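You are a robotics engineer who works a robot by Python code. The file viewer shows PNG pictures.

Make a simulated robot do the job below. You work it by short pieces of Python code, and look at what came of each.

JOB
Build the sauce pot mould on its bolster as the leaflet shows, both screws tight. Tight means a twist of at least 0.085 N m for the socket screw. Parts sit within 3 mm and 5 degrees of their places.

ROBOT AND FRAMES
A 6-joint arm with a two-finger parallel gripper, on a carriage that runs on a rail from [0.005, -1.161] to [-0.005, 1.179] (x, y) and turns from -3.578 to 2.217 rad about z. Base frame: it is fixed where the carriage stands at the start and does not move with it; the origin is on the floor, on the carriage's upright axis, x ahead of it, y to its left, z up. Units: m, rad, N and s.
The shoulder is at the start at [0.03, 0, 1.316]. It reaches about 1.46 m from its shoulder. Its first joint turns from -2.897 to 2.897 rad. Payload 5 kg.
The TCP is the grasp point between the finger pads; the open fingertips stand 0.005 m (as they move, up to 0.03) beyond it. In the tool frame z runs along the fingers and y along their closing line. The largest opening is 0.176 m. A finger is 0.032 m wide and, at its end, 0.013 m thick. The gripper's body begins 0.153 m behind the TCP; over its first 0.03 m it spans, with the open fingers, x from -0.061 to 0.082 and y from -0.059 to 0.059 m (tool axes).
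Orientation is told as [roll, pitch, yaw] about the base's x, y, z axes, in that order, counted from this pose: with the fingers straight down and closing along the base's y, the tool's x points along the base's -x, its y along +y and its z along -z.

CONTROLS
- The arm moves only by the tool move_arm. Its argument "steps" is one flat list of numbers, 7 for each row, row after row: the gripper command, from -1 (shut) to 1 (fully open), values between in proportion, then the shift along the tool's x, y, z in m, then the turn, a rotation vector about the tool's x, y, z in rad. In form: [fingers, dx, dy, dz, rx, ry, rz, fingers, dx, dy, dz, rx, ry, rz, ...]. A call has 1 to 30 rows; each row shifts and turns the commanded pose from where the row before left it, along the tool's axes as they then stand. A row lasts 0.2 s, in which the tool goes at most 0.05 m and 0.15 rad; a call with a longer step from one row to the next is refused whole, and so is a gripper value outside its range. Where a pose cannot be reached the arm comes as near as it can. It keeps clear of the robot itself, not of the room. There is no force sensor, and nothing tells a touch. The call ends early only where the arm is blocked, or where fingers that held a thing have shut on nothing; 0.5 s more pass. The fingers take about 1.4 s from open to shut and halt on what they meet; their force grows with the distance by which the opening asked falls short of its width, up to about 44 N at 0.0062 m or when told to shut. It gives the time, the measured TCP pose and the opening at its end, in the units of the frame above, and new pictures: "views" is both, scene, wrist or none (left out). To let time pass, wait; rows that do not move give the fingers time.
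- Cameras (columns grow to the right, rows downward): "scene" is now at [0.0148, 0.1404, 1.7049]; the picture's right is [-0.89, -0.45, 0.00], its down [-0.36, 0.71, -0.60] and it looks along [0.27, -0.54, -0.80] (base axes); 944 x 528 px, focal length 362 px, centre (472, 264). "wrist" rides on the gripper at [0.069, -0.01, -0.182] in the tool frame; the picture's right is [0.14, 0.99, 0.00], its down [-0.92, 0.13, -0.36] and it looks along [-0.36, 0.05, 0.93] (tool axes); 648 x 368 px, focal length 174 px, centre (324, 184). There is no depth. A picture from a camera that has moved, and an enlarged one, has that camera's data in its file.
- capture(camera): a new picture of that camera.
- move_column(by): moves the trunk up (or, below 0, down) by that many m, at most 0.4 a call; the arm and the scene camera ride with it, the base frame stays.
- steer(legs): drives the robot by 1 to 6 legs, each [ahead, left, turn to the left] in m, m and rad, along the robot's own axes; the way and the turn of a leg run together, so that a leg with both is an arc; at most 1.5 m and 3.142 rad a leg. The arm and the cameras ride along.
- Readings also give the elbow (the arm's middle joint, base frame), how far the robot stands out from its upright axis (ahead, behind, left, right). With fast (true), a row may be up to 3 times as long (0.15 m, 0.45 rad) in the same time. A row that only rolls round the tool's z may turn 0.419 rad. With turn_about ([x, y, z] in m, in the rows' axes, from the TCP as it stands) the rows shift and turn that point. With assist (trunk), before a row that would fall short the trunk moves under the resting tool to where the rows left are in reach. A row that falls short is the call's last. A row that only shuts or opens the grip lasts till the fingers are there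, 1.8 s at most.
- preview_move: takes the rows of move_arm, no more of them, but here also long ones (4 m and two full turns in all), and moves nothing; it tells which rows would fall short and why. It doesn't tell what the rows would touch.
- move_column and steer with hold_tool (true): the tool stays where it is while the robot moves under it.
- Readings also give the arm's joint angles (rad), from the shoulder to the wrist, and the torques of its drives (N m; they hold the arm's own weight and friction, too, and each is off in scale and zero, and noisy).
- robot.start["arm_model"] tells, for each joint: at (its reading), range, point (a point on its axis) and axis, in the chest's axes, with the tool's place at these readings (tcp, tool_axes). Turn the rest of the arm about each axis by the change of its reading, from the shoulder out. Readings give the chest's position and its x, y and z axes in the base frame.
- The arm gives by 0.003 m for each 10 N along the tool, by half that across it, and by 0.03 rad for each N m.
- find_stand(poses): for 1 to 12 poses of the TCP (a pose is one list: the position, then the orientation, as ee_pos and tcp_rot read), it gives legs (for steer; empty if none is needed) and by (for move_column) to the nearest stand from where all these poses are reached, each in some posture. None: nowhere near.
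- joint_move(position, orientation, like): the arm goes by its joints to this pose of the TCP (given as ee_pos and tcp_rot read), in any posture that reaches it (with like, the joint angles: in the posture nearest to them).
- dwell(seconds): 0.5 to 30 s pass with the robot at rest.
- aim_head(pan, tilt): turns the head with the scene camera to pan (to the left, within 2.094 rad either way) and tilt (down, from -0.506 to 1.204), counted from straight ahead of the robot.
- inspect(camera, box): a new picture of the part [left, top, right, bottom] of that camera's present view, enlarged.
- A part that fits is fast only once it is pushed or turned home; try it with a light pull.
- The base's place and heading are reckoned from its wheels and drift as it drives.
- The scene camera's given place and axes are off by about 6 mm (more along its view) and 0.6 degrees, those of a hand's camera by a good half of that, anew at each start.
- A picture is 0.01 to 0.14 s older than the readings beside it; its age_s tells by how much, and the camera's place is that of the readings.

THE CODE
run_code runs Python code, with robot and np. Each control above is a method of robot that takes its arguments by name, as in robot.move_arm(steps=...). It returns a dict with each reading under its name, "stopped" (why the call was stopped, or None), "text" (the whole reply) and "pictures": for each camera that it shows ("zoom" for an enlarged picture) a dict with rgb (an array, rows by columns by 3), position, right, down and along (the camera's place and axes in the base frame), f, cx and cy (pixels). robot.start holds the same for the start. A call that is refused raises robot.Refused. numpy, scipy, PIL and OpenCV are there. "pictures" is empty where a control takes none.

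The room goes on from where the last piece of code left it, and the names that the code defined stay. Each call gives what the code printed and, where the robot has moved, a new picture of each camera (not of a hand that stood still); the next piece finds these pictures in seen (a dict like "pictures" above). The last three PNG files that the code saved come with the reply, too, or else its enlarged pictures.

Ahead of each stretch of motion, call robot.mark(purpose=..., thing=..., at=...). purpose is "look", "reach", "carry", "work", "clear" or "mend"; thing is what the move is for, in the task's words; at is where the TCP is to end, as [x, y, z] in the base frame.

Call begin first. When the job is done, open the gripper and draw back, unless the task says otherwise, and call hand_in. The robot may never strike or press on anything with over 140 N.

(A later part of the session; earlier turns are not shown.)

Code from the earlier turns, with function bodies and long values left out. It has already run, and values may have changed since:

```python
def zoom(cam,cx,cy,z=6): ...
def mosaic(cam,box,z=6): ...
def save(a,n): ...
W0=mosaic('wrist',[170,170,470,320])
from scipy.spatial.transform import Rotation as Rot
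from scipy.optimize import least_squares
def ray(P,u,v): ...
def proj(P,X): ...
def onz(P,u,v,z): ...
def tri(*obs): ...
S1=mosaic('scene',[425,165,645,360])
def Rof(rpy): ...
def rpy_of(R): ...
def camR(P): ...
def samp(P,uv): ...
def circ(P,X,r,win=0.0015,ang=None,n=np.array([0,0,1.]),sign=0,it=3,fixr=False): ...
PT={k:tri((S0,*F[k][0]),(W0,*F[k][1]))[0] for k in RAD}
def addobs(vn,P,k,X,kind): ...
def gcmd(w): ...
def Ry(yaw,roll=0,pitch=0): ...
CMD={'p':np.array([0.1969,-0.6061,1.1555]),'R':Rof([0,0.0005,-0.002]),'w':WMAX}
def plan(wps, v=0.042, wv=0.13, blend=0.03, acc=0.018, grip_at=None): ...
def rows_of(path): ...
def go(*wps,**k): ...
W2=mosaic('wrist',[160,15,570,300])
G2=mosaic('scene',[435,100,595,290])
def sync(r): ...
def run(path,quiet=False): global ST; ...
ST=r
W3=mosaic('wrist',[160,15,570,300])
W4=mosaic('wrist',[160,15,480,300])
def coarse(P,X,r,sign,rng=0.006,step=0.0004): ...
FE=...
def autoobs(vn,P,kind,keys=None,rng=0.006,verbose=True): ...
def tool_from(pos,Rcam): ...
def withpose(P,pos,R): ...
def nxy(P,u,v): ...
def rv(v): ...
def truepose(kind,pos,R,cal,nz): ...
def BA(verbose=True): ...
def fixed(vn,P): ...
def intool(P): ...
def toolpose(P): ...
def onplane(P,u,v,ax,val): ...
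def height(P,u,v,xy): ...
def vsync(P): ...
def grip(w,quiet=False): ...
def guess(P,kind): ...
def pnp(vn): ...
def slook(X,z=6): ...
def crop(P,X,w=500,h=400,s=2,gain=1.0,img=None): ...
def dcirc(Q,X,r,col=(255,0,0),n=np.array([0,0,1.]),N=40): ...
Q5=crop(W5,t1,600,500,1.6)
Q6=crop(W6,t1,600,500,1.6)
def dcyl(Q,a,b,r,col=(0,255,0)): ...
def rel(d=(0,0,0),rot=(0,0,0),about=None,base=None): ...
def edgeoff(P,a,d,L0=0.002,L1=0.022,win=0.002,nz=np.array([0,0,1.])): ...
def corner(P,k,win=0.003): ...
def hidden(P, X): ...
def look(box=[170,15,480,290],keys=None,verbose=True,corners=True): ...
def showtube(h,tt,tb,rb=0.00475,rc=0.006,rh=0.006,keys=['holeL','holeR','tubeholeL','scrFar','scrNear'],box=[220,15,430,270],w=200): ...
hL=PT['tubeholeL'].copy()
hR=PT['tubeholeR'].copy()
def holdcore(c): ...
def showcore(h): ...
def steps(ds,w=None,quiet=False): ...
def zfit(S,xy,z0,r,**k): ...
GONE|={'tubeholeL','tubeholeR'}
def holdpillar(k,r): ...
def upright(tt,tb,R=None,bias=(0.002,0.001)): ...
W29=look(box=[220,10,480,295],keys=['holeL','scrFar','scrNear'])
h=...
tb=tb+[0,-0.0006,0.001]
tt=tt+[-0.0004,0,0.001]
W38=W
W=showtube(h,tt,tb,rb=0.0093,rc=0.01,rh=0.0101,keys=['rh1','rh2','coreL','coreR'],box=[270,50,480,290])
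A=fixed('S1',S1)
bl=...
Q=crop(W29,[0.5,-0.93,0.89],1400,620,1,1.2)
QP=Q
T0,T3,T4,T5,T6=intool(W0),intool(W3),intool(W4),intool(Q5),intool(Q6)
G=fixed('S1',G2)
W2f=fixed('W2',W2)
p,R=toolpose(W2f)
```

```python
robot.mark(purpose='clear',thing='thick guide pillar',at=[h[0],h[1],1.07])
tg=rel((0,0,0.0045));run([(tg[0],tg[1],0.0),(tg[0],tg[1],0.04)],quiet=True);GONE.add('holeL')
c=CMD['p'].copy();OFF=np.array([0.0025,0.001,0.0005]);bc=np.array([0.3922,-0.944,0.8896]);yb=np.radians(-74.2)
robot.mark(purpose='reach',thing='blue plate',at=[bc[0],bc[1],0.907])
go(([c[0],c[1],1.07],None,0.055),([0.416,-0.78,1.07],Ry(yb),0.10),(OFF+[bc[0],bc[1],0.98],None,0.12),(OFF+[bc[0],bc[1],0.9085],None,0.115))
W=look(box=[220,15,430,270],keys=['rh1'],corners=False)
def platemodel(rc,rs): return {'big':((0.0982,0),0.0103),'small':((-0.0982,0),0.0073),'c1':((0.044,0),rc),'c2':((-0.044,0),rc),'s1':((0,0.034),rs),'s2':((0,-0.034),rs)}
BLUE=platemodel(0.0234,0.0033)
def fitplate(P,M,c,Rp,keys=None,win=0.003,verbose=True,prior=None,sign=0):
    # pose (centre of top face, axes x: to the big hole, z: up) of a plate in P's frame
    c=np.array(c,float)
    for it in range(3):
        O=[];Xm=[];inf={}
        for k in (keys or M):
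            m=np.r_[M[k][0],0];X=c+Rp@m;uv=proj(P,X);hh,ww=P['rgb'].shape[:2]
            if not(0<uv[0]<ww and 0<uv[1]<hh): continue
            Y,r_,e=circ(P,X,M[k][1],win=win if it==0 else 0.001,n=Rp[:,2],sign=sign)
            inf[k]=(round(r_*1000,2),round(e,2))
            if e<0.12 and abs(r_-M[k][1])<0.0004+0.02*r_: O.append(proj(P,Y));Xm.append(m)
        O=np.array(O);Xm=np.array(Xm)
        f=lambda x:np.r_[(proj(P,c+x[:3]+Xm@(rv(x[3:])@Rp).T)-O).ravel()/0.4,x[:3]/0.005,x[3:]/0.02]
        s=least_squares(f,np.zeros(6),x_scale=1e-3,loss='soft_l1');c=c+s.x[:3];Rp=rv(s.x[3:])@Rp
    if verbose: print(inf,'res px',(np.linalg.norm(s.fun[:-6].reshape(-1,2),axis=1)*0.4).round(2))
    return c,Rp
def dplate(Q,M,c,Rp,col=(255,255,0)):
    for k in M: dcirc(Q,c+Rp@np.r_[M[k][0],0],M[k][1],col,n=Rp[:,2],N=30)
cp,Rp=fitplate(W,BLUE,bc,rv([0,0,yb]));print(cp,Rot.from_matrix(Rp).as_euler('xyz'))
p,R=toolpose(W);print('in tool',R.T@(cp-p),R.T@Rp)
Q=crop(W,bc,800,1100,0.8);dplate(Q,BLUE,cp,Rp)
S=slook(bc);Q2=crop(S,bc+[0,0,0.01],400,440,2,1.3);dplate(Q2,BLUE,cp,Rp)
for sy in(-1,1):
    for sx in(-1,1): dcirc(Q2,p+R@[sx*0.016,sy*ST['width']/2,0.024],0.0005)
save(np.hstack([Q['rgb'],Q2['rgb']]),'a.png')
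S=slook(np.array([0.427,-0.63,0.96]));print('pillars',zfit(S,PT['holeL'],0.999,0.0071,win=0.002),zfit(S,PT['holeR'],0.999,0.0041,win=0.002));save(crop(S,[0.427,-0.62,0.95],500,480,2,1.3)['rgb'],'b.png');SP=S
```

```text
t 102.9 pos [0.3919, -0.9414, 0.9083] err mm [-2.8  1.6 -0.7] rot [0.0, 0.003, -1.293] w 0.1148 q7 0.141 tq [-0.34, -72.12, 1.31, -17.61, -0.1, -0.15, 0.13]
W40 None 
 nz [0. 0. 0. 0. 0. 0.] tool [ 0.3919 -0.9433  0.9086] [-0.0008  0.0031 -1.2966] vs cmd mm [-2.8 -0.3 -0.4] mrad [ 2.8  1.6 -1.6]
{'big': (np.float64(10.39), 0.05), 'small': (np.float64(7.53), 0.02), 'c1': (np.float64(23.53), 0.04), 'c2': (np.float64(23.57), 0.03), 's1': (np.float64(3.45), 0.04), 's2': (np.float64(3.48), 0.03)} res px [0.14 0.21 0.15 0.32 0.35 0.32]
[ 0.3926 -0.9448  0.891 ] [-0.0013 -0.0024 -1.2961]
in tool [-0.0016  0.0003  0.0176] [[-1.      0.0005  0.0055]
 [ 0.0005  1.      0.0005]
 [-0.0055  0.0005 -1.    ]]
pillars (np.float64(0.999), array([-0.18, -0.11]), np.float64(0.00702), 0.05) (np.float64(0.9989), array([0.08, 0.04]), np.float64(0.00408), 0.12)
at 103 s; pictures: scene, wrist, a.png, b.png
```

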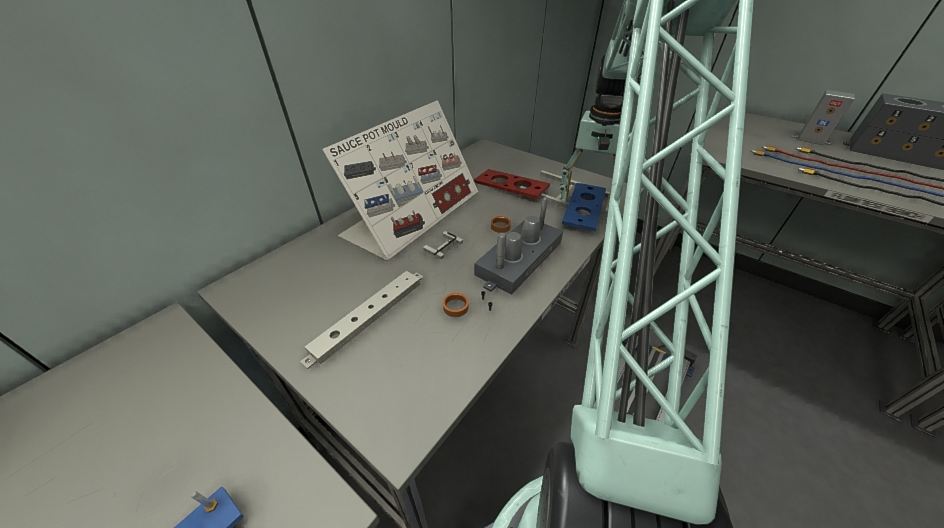

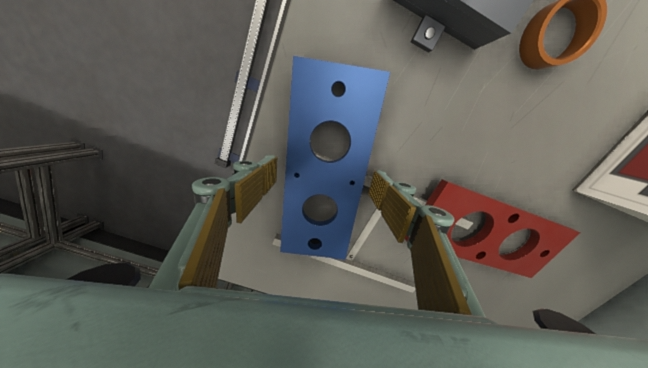

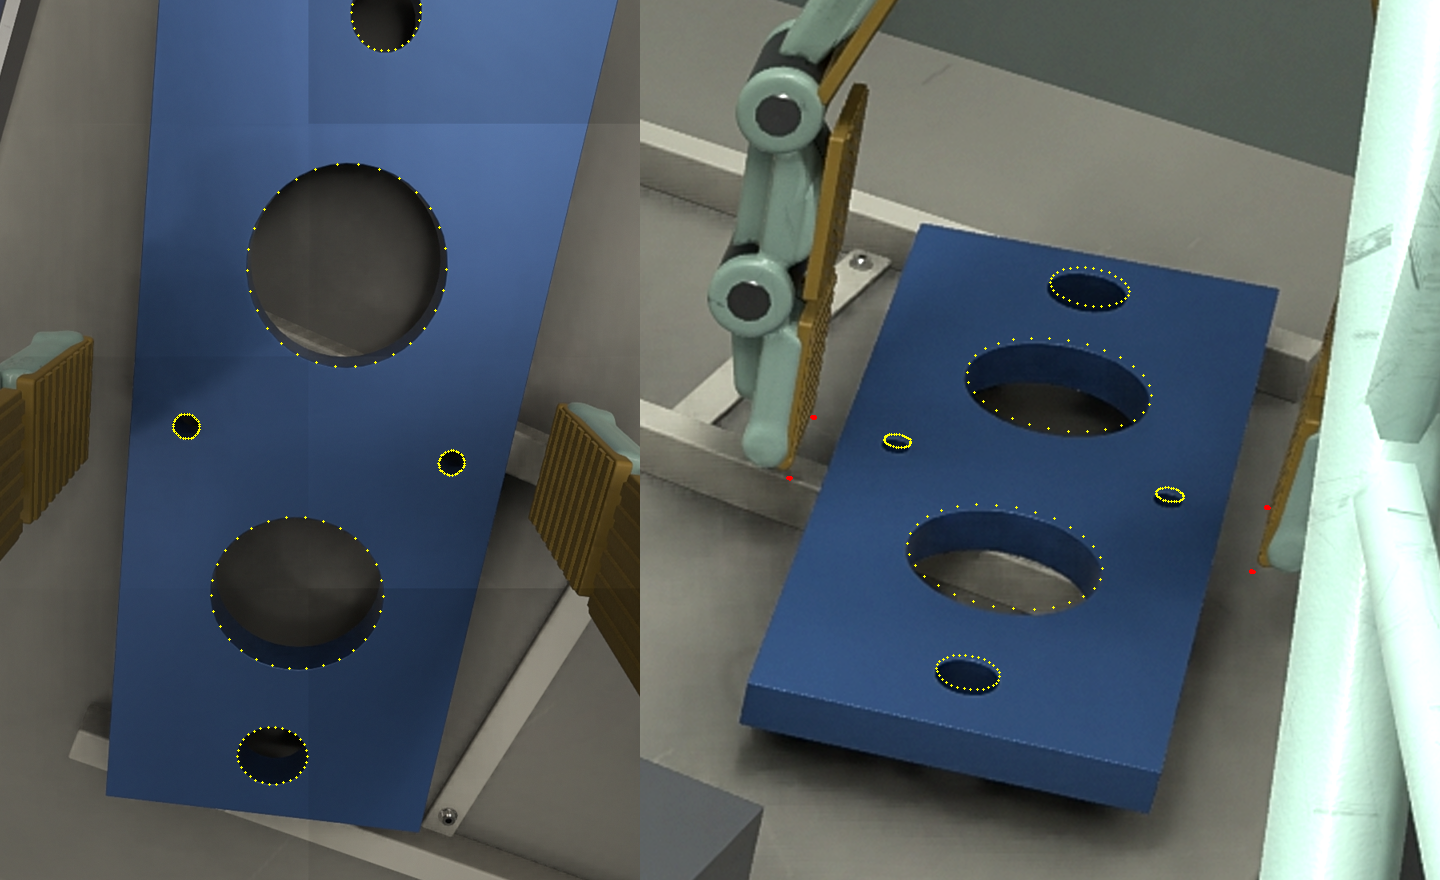

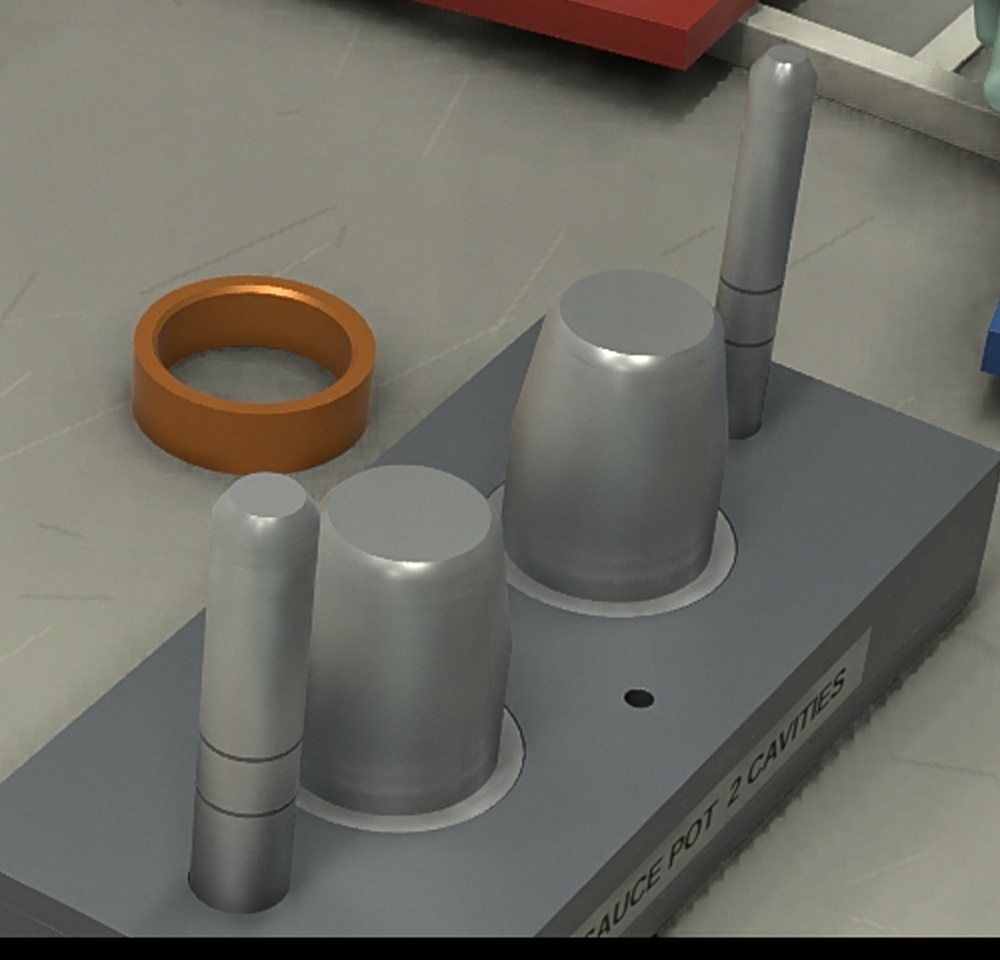

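```python
W40=W;S=slook(bc)
BLUE=platemodel(0.0235,0.00345);BLUE['big']=((0.0982,0),0.0104);BLUE['small']=((-0.0982,0),0.0075)
cs,Rs_=fitplate(S,BLUE,bc,rv([0,0,yb]));print(cs,Rot.from_matrix(Rs_).as_euler('xyz'))
ca,Ra=fitplate(A,BLUE,bc,rv([0,0,yb]));print(ca,Rot.from_matrix(Ra).as_euler('xyz'))
tip=p+R@[0,ST['width']/2,0.01]
Q=crop(W,tip,260,260,3,1.5);Q2=crop(S,tip,130,130,6,1.5);save(np.hstack([Q['rgb'],Q2['rgb']]),'a.png')
```

```text
{'big': (np.float64(10.3), 0.13), 'small': (np.float64(7.35), 0.09), 'c1': (np.float64(23.39), 0.15), 'c2': (np.float64(23.39), 0.09), 's1': (np.float64(3.26), 0.18), 's2': (np.float64(3.36), 0.16)} res px [0. 0.]
[ 0.3926 -0.944   0.8896] [ 0.     0.001 -1.293]
{'big': (np.float64(10.26), 0.14), 'small': (np.float64(7.31), 0.11), 'c1': (np.float64(23.33), 0.1), 'c2': (np.float64(23.39), 0.11), 's1': (np.float64(3.3), 0.13), 's2': (np.float64(3.27), 0.15)} res px [0.08 0.05 0.13]
[ 0.3921 -0.9434  0.8901] [ 0.0004  0.0001 -1.295 ]
at 103 s; pictures: a.png
```

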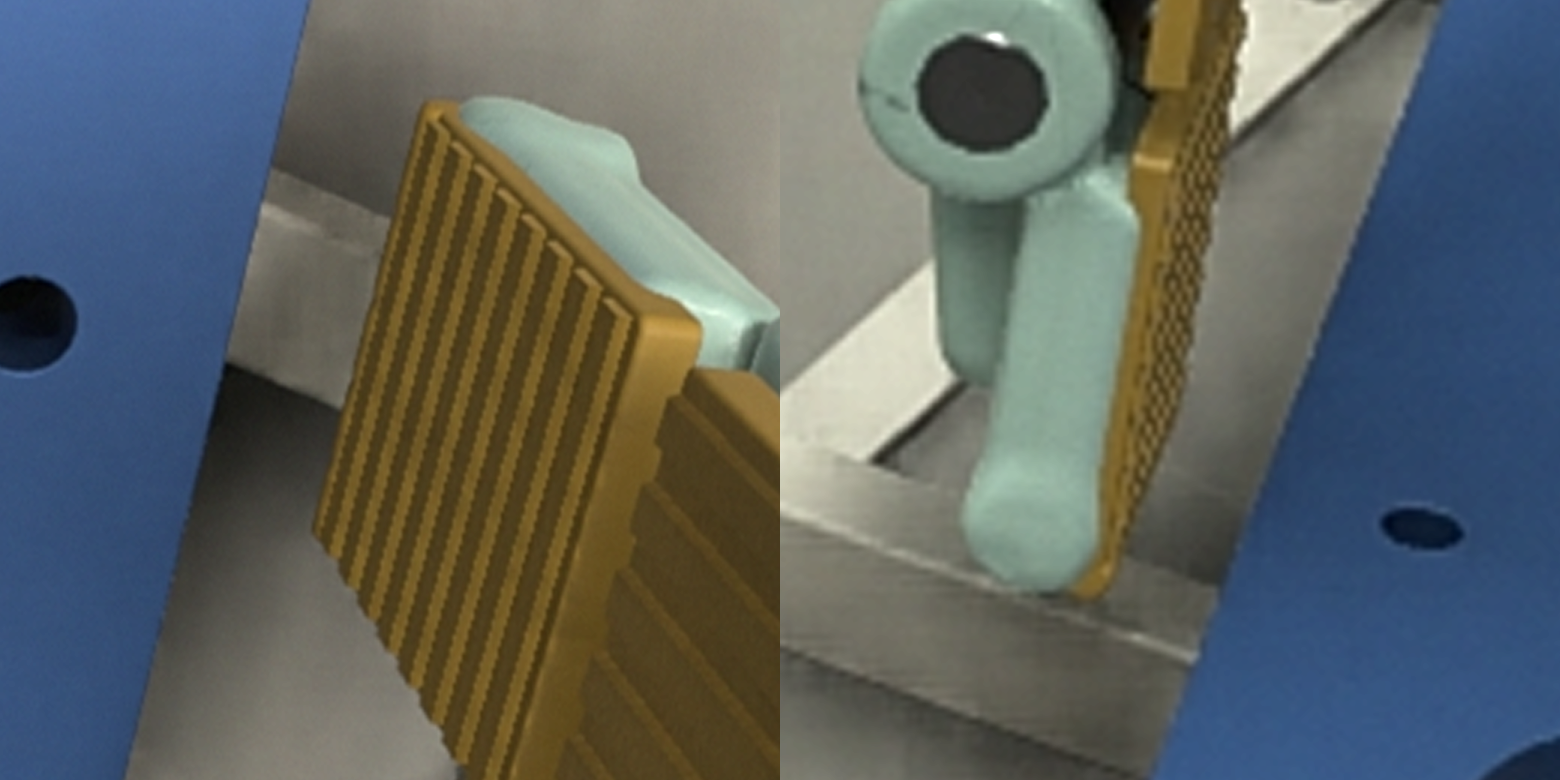

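```python
N=rv([0,0,-1.295])@Rp.T
Qc=withpose(Q,np.array([0.3926,-0.9442,0.8896])+N@(Q['position']-cp),N@camR(Q));pc,Rc_=toolpose(Qc)
for a,b in [((432,101),(1094-780,597)),((668,318),(1154-780,158))]:
    X,e=tri((Qc,*a),(Q2,*b));print(X,e,Rc_.T@(X-pc))
print(pc)
```

```text
[ 0.4433 -0.9101  0.8881] [0.0, 0.0] [0.0174 0.0584 0.0192]
[ 0.4453 -0.9094  0.9297] [0.3, 0.3] [ 0.0178  0.0604 -0.0224]
[ 0.3919 -0.9428  0.9072]
at 103 s; pictures: none, as the robot has not moved
```

```python
tg=rel((0.0005,-0.0005,-0.005));run([(tg[0]+[0,0,0.002],tg[1],0.115),(tg[0],tg[1],0.108),(tg[0],tg[1],0.0)])
W=look(box=[270,60,378,270],keys=['rh1'],corners=False)
cT,RT=fitplate(intool(W),BLUE,R.T@(cp-p)+[0.0005,-0.0005,-0.005],R.T@Rp,win=0.004);print(cT,RT)
S=slook(bc);save(crop(S,bc+[0,0,0.01],400,340,2,1.3)['rgb'],'a.png')
```

```text
t 104.3 pos [0.391, -0.9417, 0.9032] err mm [-4.2  1.8 -0.8] rot [0.002, 0.003, -1.293] w 0.0957 q7 0.141 tq [-0.19, -72.96, 1.46, -19.25, -0.24, 0.51, 0.11]
W41 None 
 nz [0. 0. 0. 0. 0. 0.] tool [ 0.3924 -0.9413  0.9034] [ 0.0016  0.0035 -1.2957] vs cmd mm [-2.8  2.2 -0.6] mrad [ 3.8 -0.6 -0.6]
{'big': (np.float64(10.38), 0.04), 'small': (np.float64(7.53), 0.02), 'c1': (np.float64(23.53), 0.04), 'c2': (np.float64(23.57), 0.03), 's1': (np.float64(3.46), 0.03), 's2': (np.float64(3.47), 0.03)} res px [0.13 0.19 0.09 0.47 0.27 0.2 ]
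[-0.0014 -0.0003  0.0132] [[-1.      0.0003  0.0038]
 [ 0.0003  1.      0.0037]
 [-0.0038  0.0037 -1.    ]]
at 104 s; pictures: scene, wrist, a.png
```

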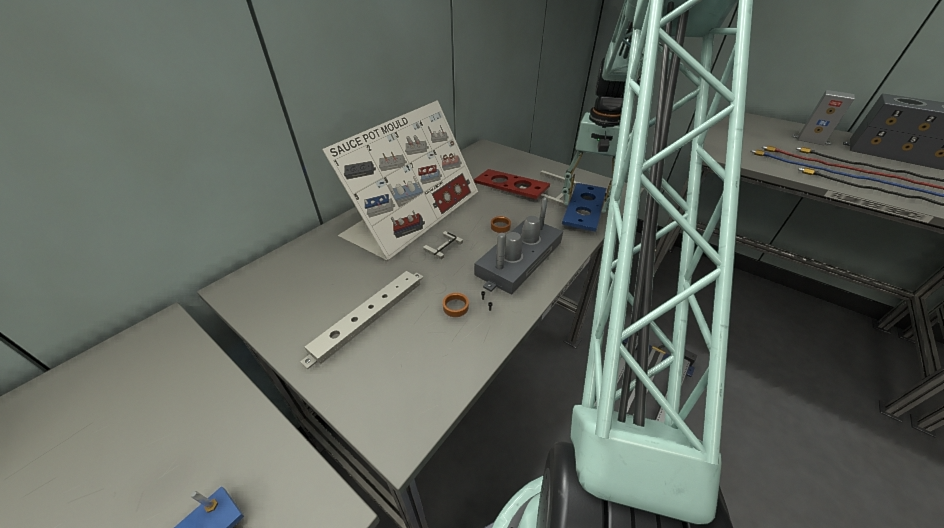

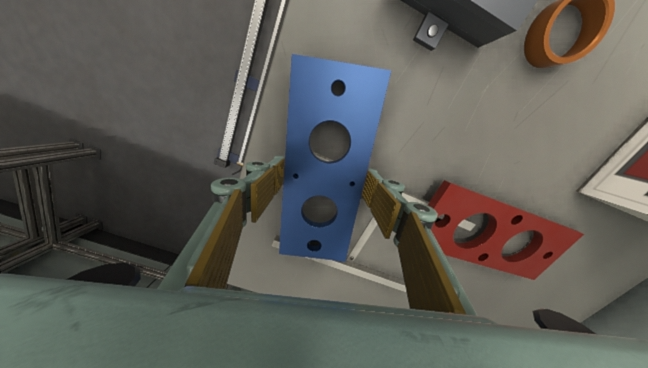

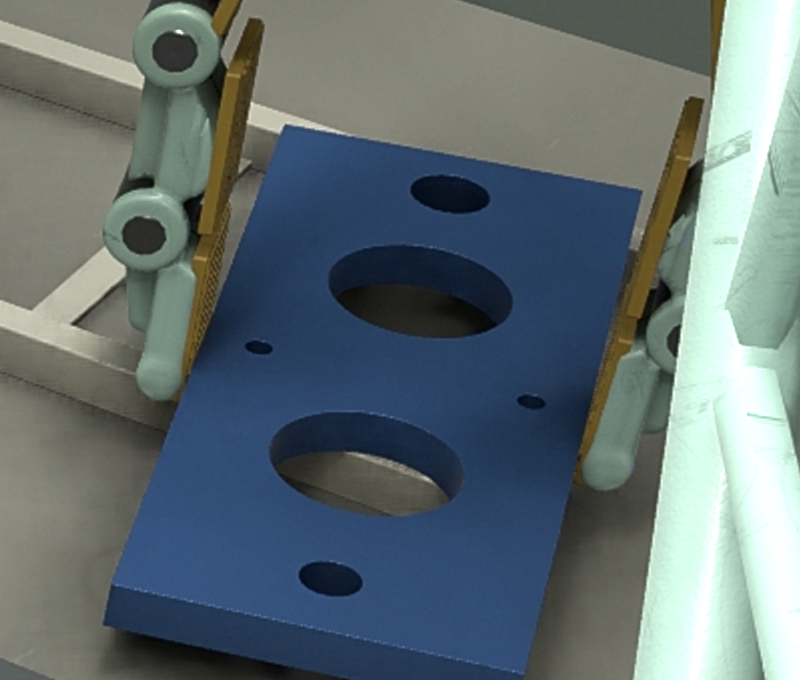

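```python
BC=(PT['holeL']+PT['holeR'])/2;d=PT['holeL']-PT['holeR'];BY=np.arctan2(d[1],d[0]);print(BC,BY)
PT['pL']=np.r_[PT['holeL'][:2],0.9989];PT['pR']=np.r_[PT['holeR'][:2],0.9989];FE['pL']=(0.0071,0);FE['pR']=(0.0041,0)
c=CMD['p'].copy();Rg=Ry(BY)
end=np.r_[BC[:2],0.999+0.012+0.009]-Rg@cT+[0.0025,0.0005,0]
robot.mark(purpose='carry',thing='blue plate',at=[BC[0],BC[1],0.929])
go(([c[0],c[1],0.96],None,None),([c[0]+0.005,c[1]+0.04,1.065],Ry(yb+0.9),None),([end[0],end[1],1.065],Rg,None),(end,None,None),acc=0.012)
def showplate(M,keys=['coreL','coreR','rh1','rh2']):
    global cT,RT
    W=look(box=[170,30,400,290],keys=keys)
    cT,RT=fitplate(intool(W),M,cT,RT,win=0.002);print('in tool',cT,RT[:,2],RT[1,0])
    p,R=toolpose(W);cp=p+R@cT;Rp=R@RT;print('plate-centre mm',((cp-BC)*1000).round(1),'rot mrad',(Rot.from_matrix(Rp@rv([0,0,-BY])).as_rotvec()*1000).round(1))
    Q=crop(W,cp+[0,-0.02,0],700,1200,0.75,1.3);dplate(Q,M,cp,Rp)
    for k,r_ in(('pL',0.0071),('pR',0.0041),('coreL',0.016),('coreR',0.016)): dcirc(Q,PT[k],r_)
    S=slook(cp);Q2=crop(S,cp,520,520,900/520,1.3);dplate(Q2,M,cp,Rp)
    save(np.hstack([Q['rgb'][:899],Q2['rgb'][:899]]),'a.png');W['S']=S;W['cp']=cp;W['Rp']=Rp;return W
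W=showplate(BLUE)
```

```text
[ 0.4272 -0.6286  0.9036] 1.5742518303955104
t 110.4 pos [0.4258, -0.6266, 1.0313] err mm [-3.6  2.9 -1.9] rot [-0.002, -0.001, 1.572] w 0.0957 q7 -2.48 tq [-1.14, -51.14, 0.93, -19.07, -0.21, 0.12, 0.16]
W42 {'coreR': 0.1} 
 nz [ 0.4  1.1  0.1  2.  -0.8 -0.1] tool [ 0.425  -0.6274  1.0318] [-0.0022 -0.003   1.5718] vs cmd mm [-4.3  2.1 -1.4] mrad [ 3.  -2.1 -2.4]
{'big': (np.float64(10.45), 0.04), 'small': (np.float64(7.61), 0.03), 'c1': (np.float64(23.54), 0.05), 'c2': (np.float64(23.66), 0.02), 's1': (np.float64(3.54), 0.02), 's2': (np.float64(3.56), 0.02)} res px [0.18 0.13 0.31 0.38 0.08 0.09]
in tool [-0.0014 -0.0003  0.0133] [ 0.0055  0.0018 -1.    ] 0.00045577607711408657
plate-centre mm [ -1.8   2.7 114.9] rot mrad [ 8.6 -3.9 -2. ]
at 110 s; pictures: scene, wrist, a.png
```

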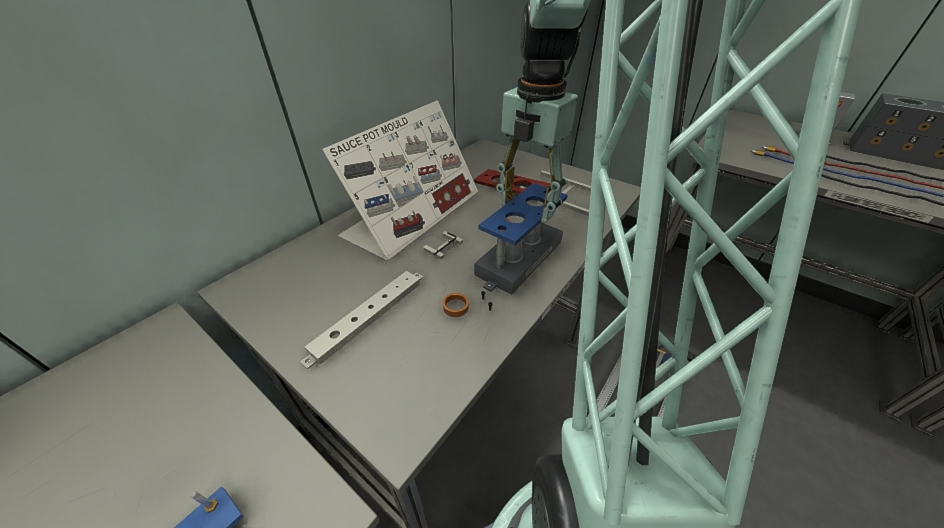

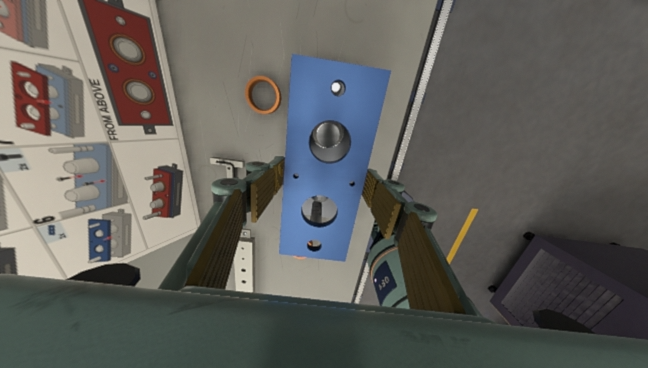

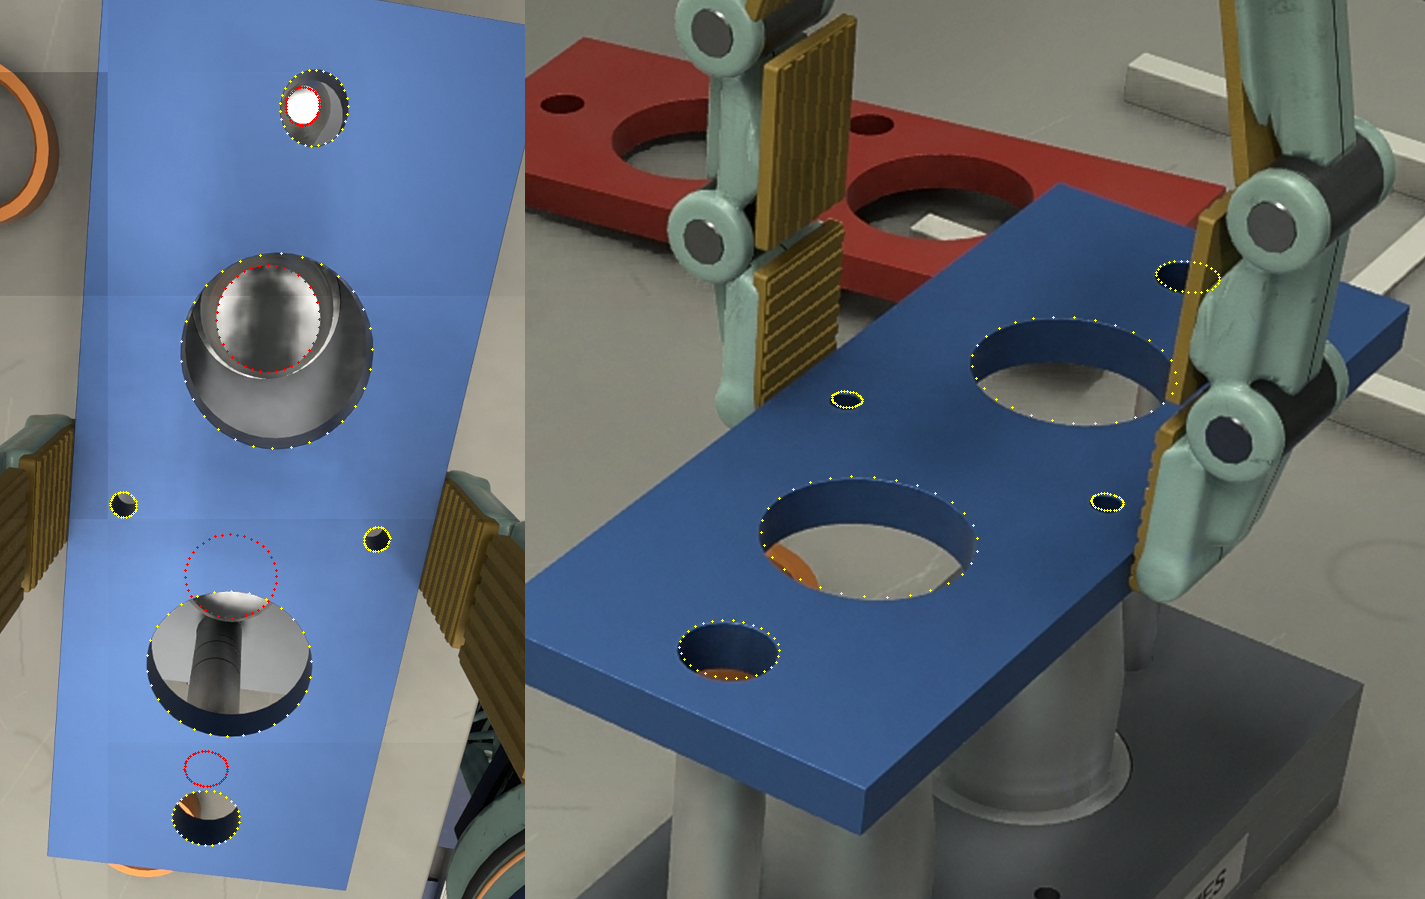

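```python
a=rel((0.0017,-0.0024,-0.004),(-0.007,0.003,0.002),about=CMD['p']+[0,0,-0.02])
run([(a[0]+[0,0,-z],a[1],0) for z in (0,0.003,0.007,0.012,0.018,0.023)])
W=showplate(BLUE,keys=['coreL','coreR','pR','pL','rh1','rh2'])
```

```text
t 112.0 pos [0.4278, -0.6308, 1.0062] err mm [-3.4  1.  -0. ] rot [0.005, 0.005, 1.572] w 0.0957 q7 -2.466 tq [-0.62, -52.19, 0.41, -18.13, -0.09, 0.08, 0.22]
W43 {'coreL': 2.4, 'pR': 0.2, 'pL': 0.3} 
 nz [ 0.3 -0.6 -0.2 -0.9 -0.2  1.7] tool [ 0.427  -0.6297  1.0053] [0.0057 0.0044 1.5733] vs cmd mm [-4.1  2.1 -0.9] mrad [ 2.6  2.6 -3. ]
{'big': (np.float64(10.6), 0.04), 'small': (np.float64(7.61), 0.04), 'c1': (np.float64(23.54), 0.03), 'c2': (np.float64(23.62), 0.03), 's1': (np.float64(3.53), 0.02), 's2': (np.float64(3.56), 0.02)} res px [0.09 0.02 0.09 0.09 0.09 0.02]
in tool [-0.0014 -0.0003  0.0132] [ 0.0052  0.0028 -1.    ] 0.0002767379897849823
plate-centre mm [ 0.   0.2 88.6] rot mrad [ 0.8  2.9 -0.7]
at 112 s; pictures: scene, wrist, a.png
```

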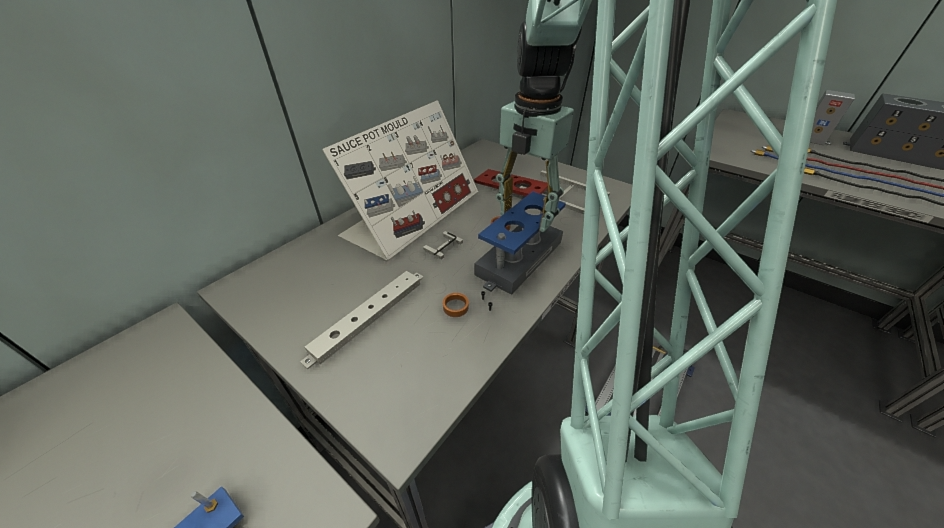

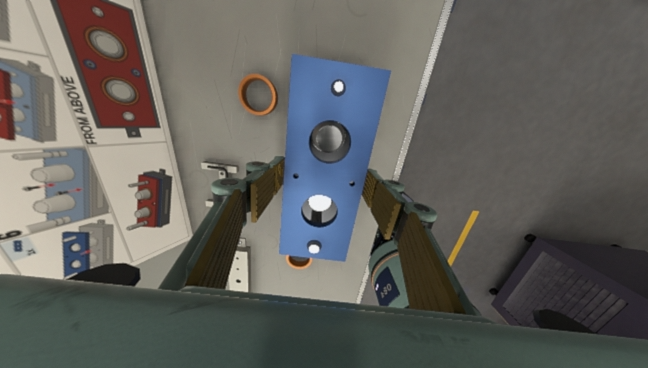

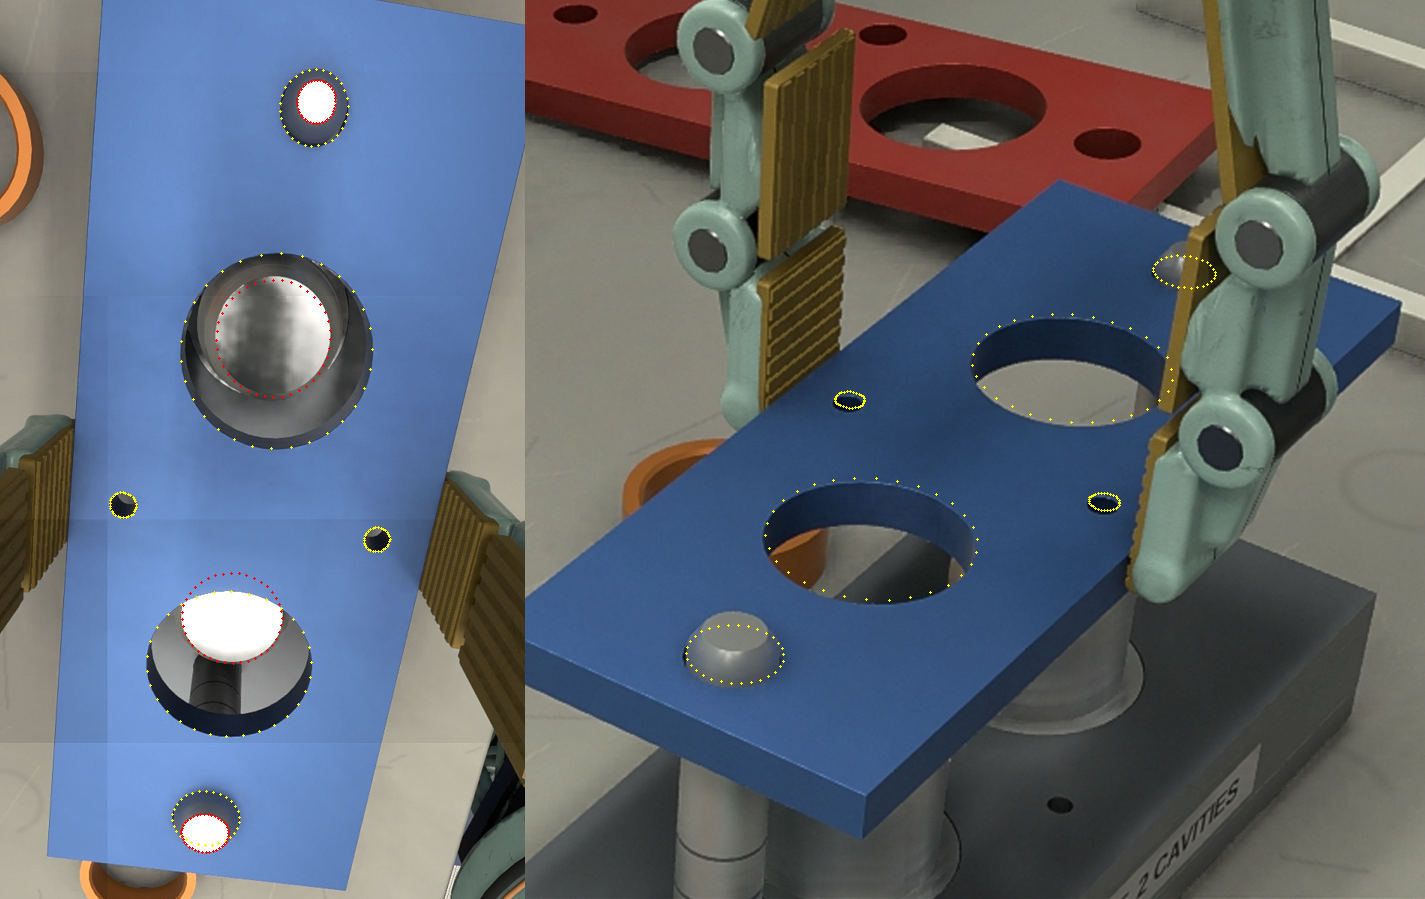

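```python
steps([(0,-0.2,-5),(0,-0.4,-14),(0,-0.5,-25),(0,-0.5,-36),(0,-0.5,-46),(0,-0.5,-54),(0,-0.5,-62),(0,-0.5,-69),(0,-0.5,-74),(0,-0.5,-77),(0,-0.5,-79)])
W=showplate(BLUE,keys=['coreL','coreR','pR','pL','rh1','rh2'])
```

```text
t 114.3 pos [0.4266, -0.6313, 0.9289] err mm [-4.6  1.   1.7] rot [0.0, 0.004, 1.572] w 0.0957 q7 -2.475 tq [0.24, -49.67, 0.76, -10.33, 0.68, 1.19, -0.01]
W44 {'coreL': 0.3, 'coreR': 0.3, 'pR': 0.2, 'cRF': 0.3} 
 nz [ 0.9  0.6 -0.7  0.7  0.3  0.4] tool [ 0.4269 -0.63    0.9284] [0.0024 0.0021 1.5734] vs cmd mm [-4.3  2.3  1.1] mrad [ 4.9 -0.6 -2.9]
{'big': (np.float64(10.6), 0.17), 'small': (np.float64(7.61), 0.04), 'c1': (np.float64(23.64), 0.05), 'c2': (np.float64(23.98), 0.06), 's1': (np.float64(3.47), 0.03), 's2': (np.float64(3.47), 0.02)} res px [0.17 0.15 1.7  0.26 0.37]
in tool [-0.0014 -0.0003  0.013 ] [ 0.0003  0.0045 -1.    ] 0.0003360566970186731
plate-centre mm [-0.1  0.1 11.8] rot mrad [-1.8 -2.1 -0.6]
at 114 s; pictures: scene, wrist, a.png
```

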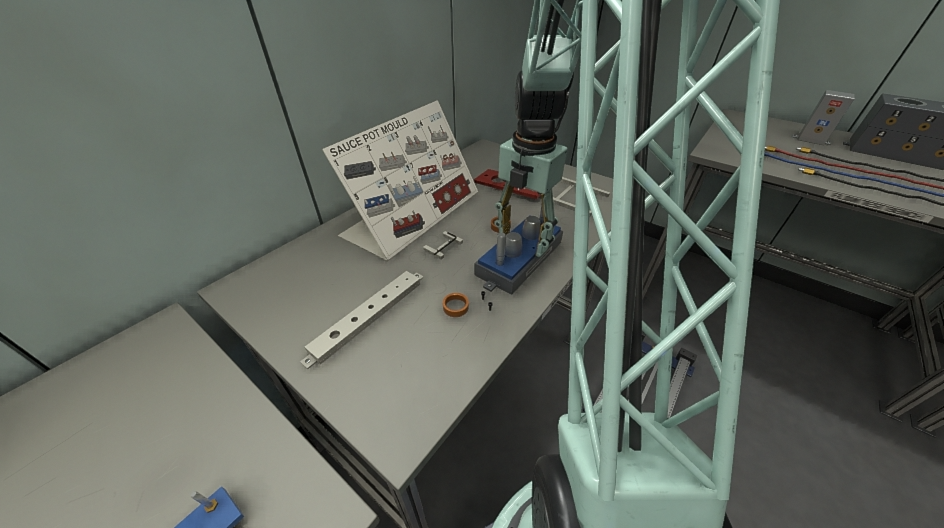

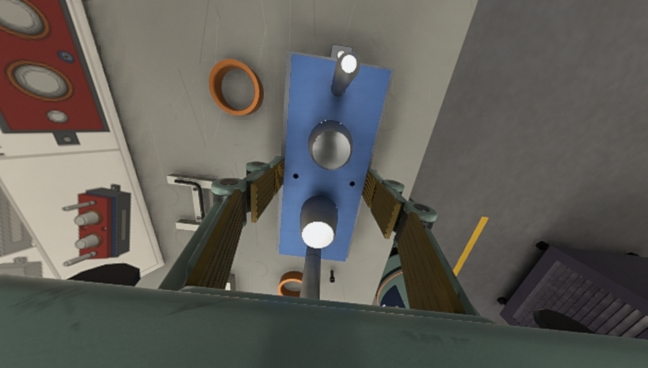

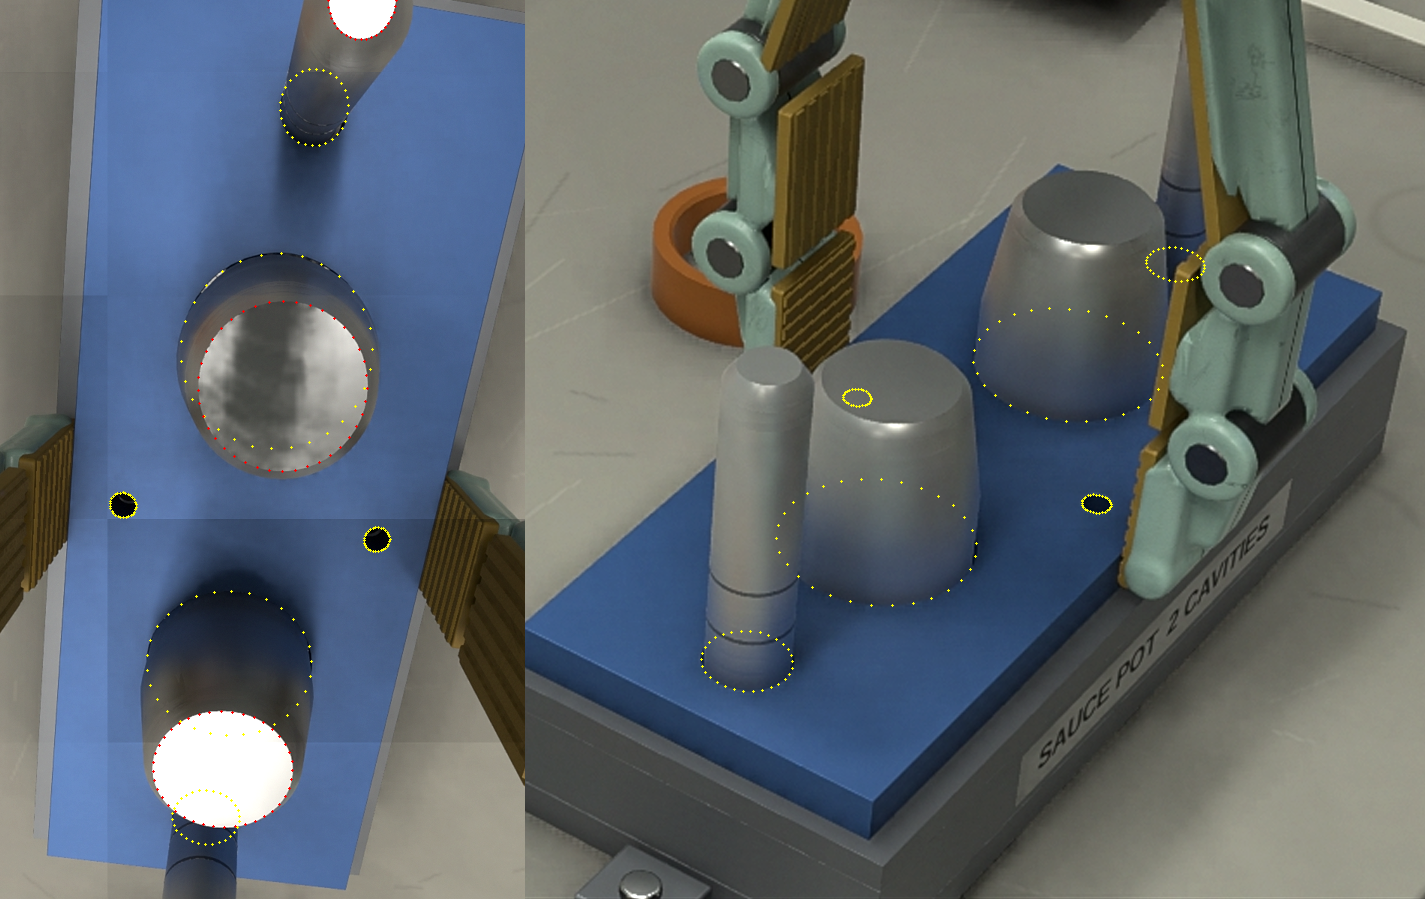

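```python
W44=W;BLUEC=W['cp'].copy()
sA=np.array([0.4165,-0.4505,0.8865]);sB=np.array([0.3845,-0.433,0.8865])
W3f=fixed('W3',W3)
sA,e=tri((A,485.5,946),(W3f,648.5/.7,592/.7));print(sA,e)
sB,e=tri((A,542,1026),(W3f,627/.7,520/.7));print(sB,e)
ims=[]
for s in (sA,sB):
    row=[]
    for P in (A,fixed('W4',W4),W38,W3f):
        Q=crop(P,s+[0,0,-0.008],80,80,5,1.0);Q['rgb']=(255*(Q['rgb']/255.)**0.55).astype(np.uint8)
        dcirc(Q,s,0.005,N=24);dcirc(Q,s-[0,0,0.006],0.005,(0,255,0),N=24);dcirc(Q,s-[0,0,0.022],0.003,(0,0,255),N=16);row.append(Q['rgb'])
    ims.append(np.hstack(row))
save(np.vstack(ims),'a.png')
```

```text
[ 0.4161 -0.4505  0.8879] [0.2, 0.2]
[ 0.3839 -0.4334  0.8878] [0.0, 0.0]
at 114 s; pictures: a.png
```

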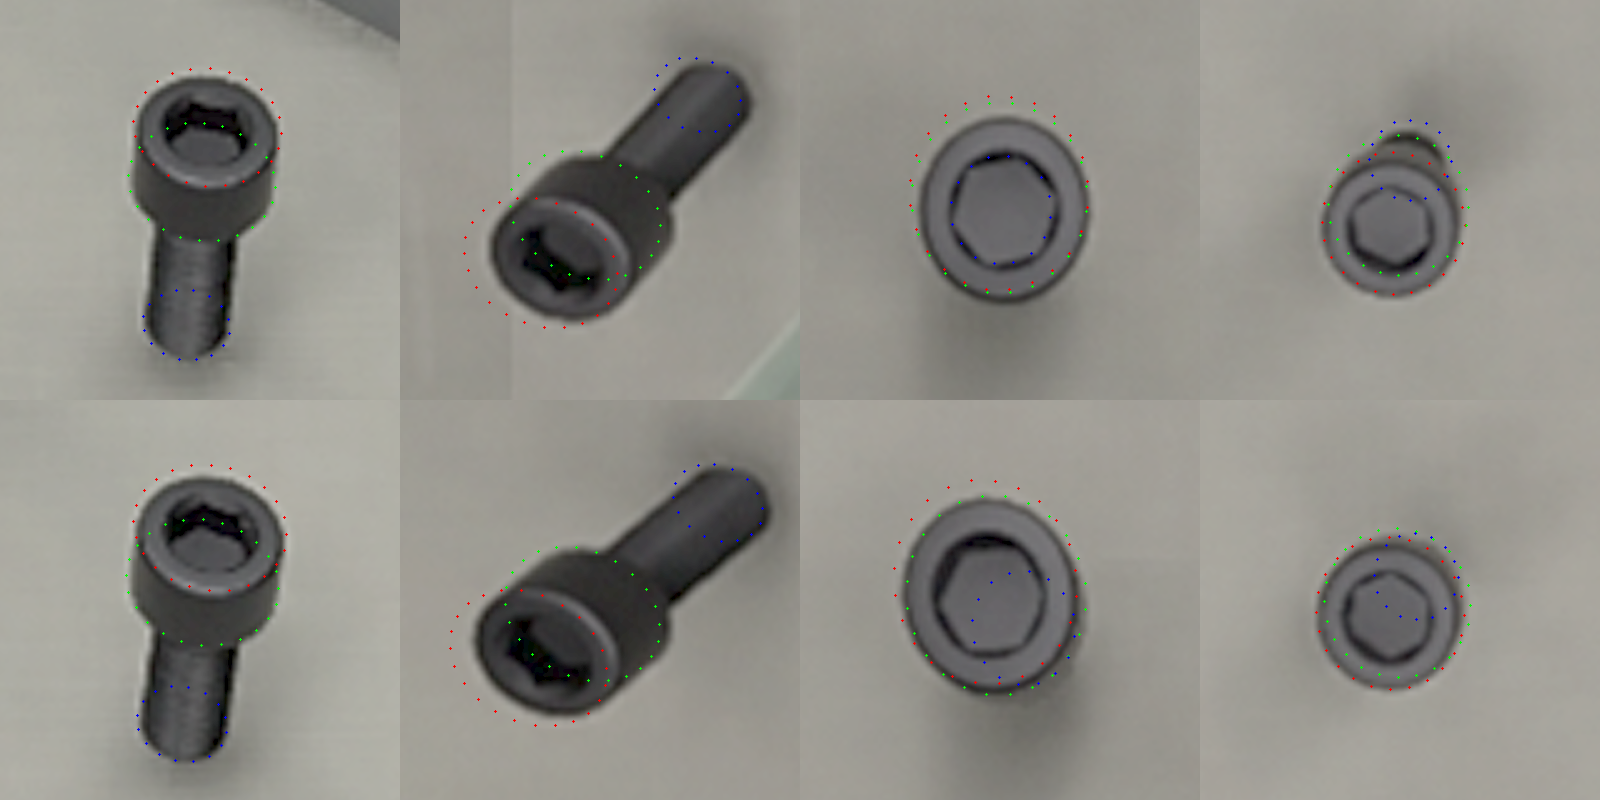

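```python
for h_ in (hL,hR): print('pocket floor',zfit(A,h_,0.8965,0.02835,ang=(-130,0),win=0.003,fixr=True),'rim',zfit(A,h_,0.9036,0.02835,ang=(-130,0),win=0.001,fixr=True))
L2=mosaic('scene',[318,95,485,265]);save(L2['rgb'],'a.png')
Q=crop(A,hL,220,160,5,2);dcirc(Q,[hL[0],hL[1],0.8956],0.02835,N=60);dcirc(Q,[hL[0],hL[1],0.8976],0.02835,(0,255,0),N=60);save(Q['rgb'],'b.png')
```

```text
pocket floor (np.float64(0.8957), array([0.06, 0.02]), 0.02835, 0.04) rim (np.float64(0.9035), array([0.04, 0.02]), 0.02835, 0.07)
pocket floor (np.float64(0.8957), array([0.03, 0.01]), 0.02835, 0.05) rim (np.float64(0.9035), array([-0., -0.]), 0.02835, 0.08)
at 114 s; pictures: a.png, b.png
```

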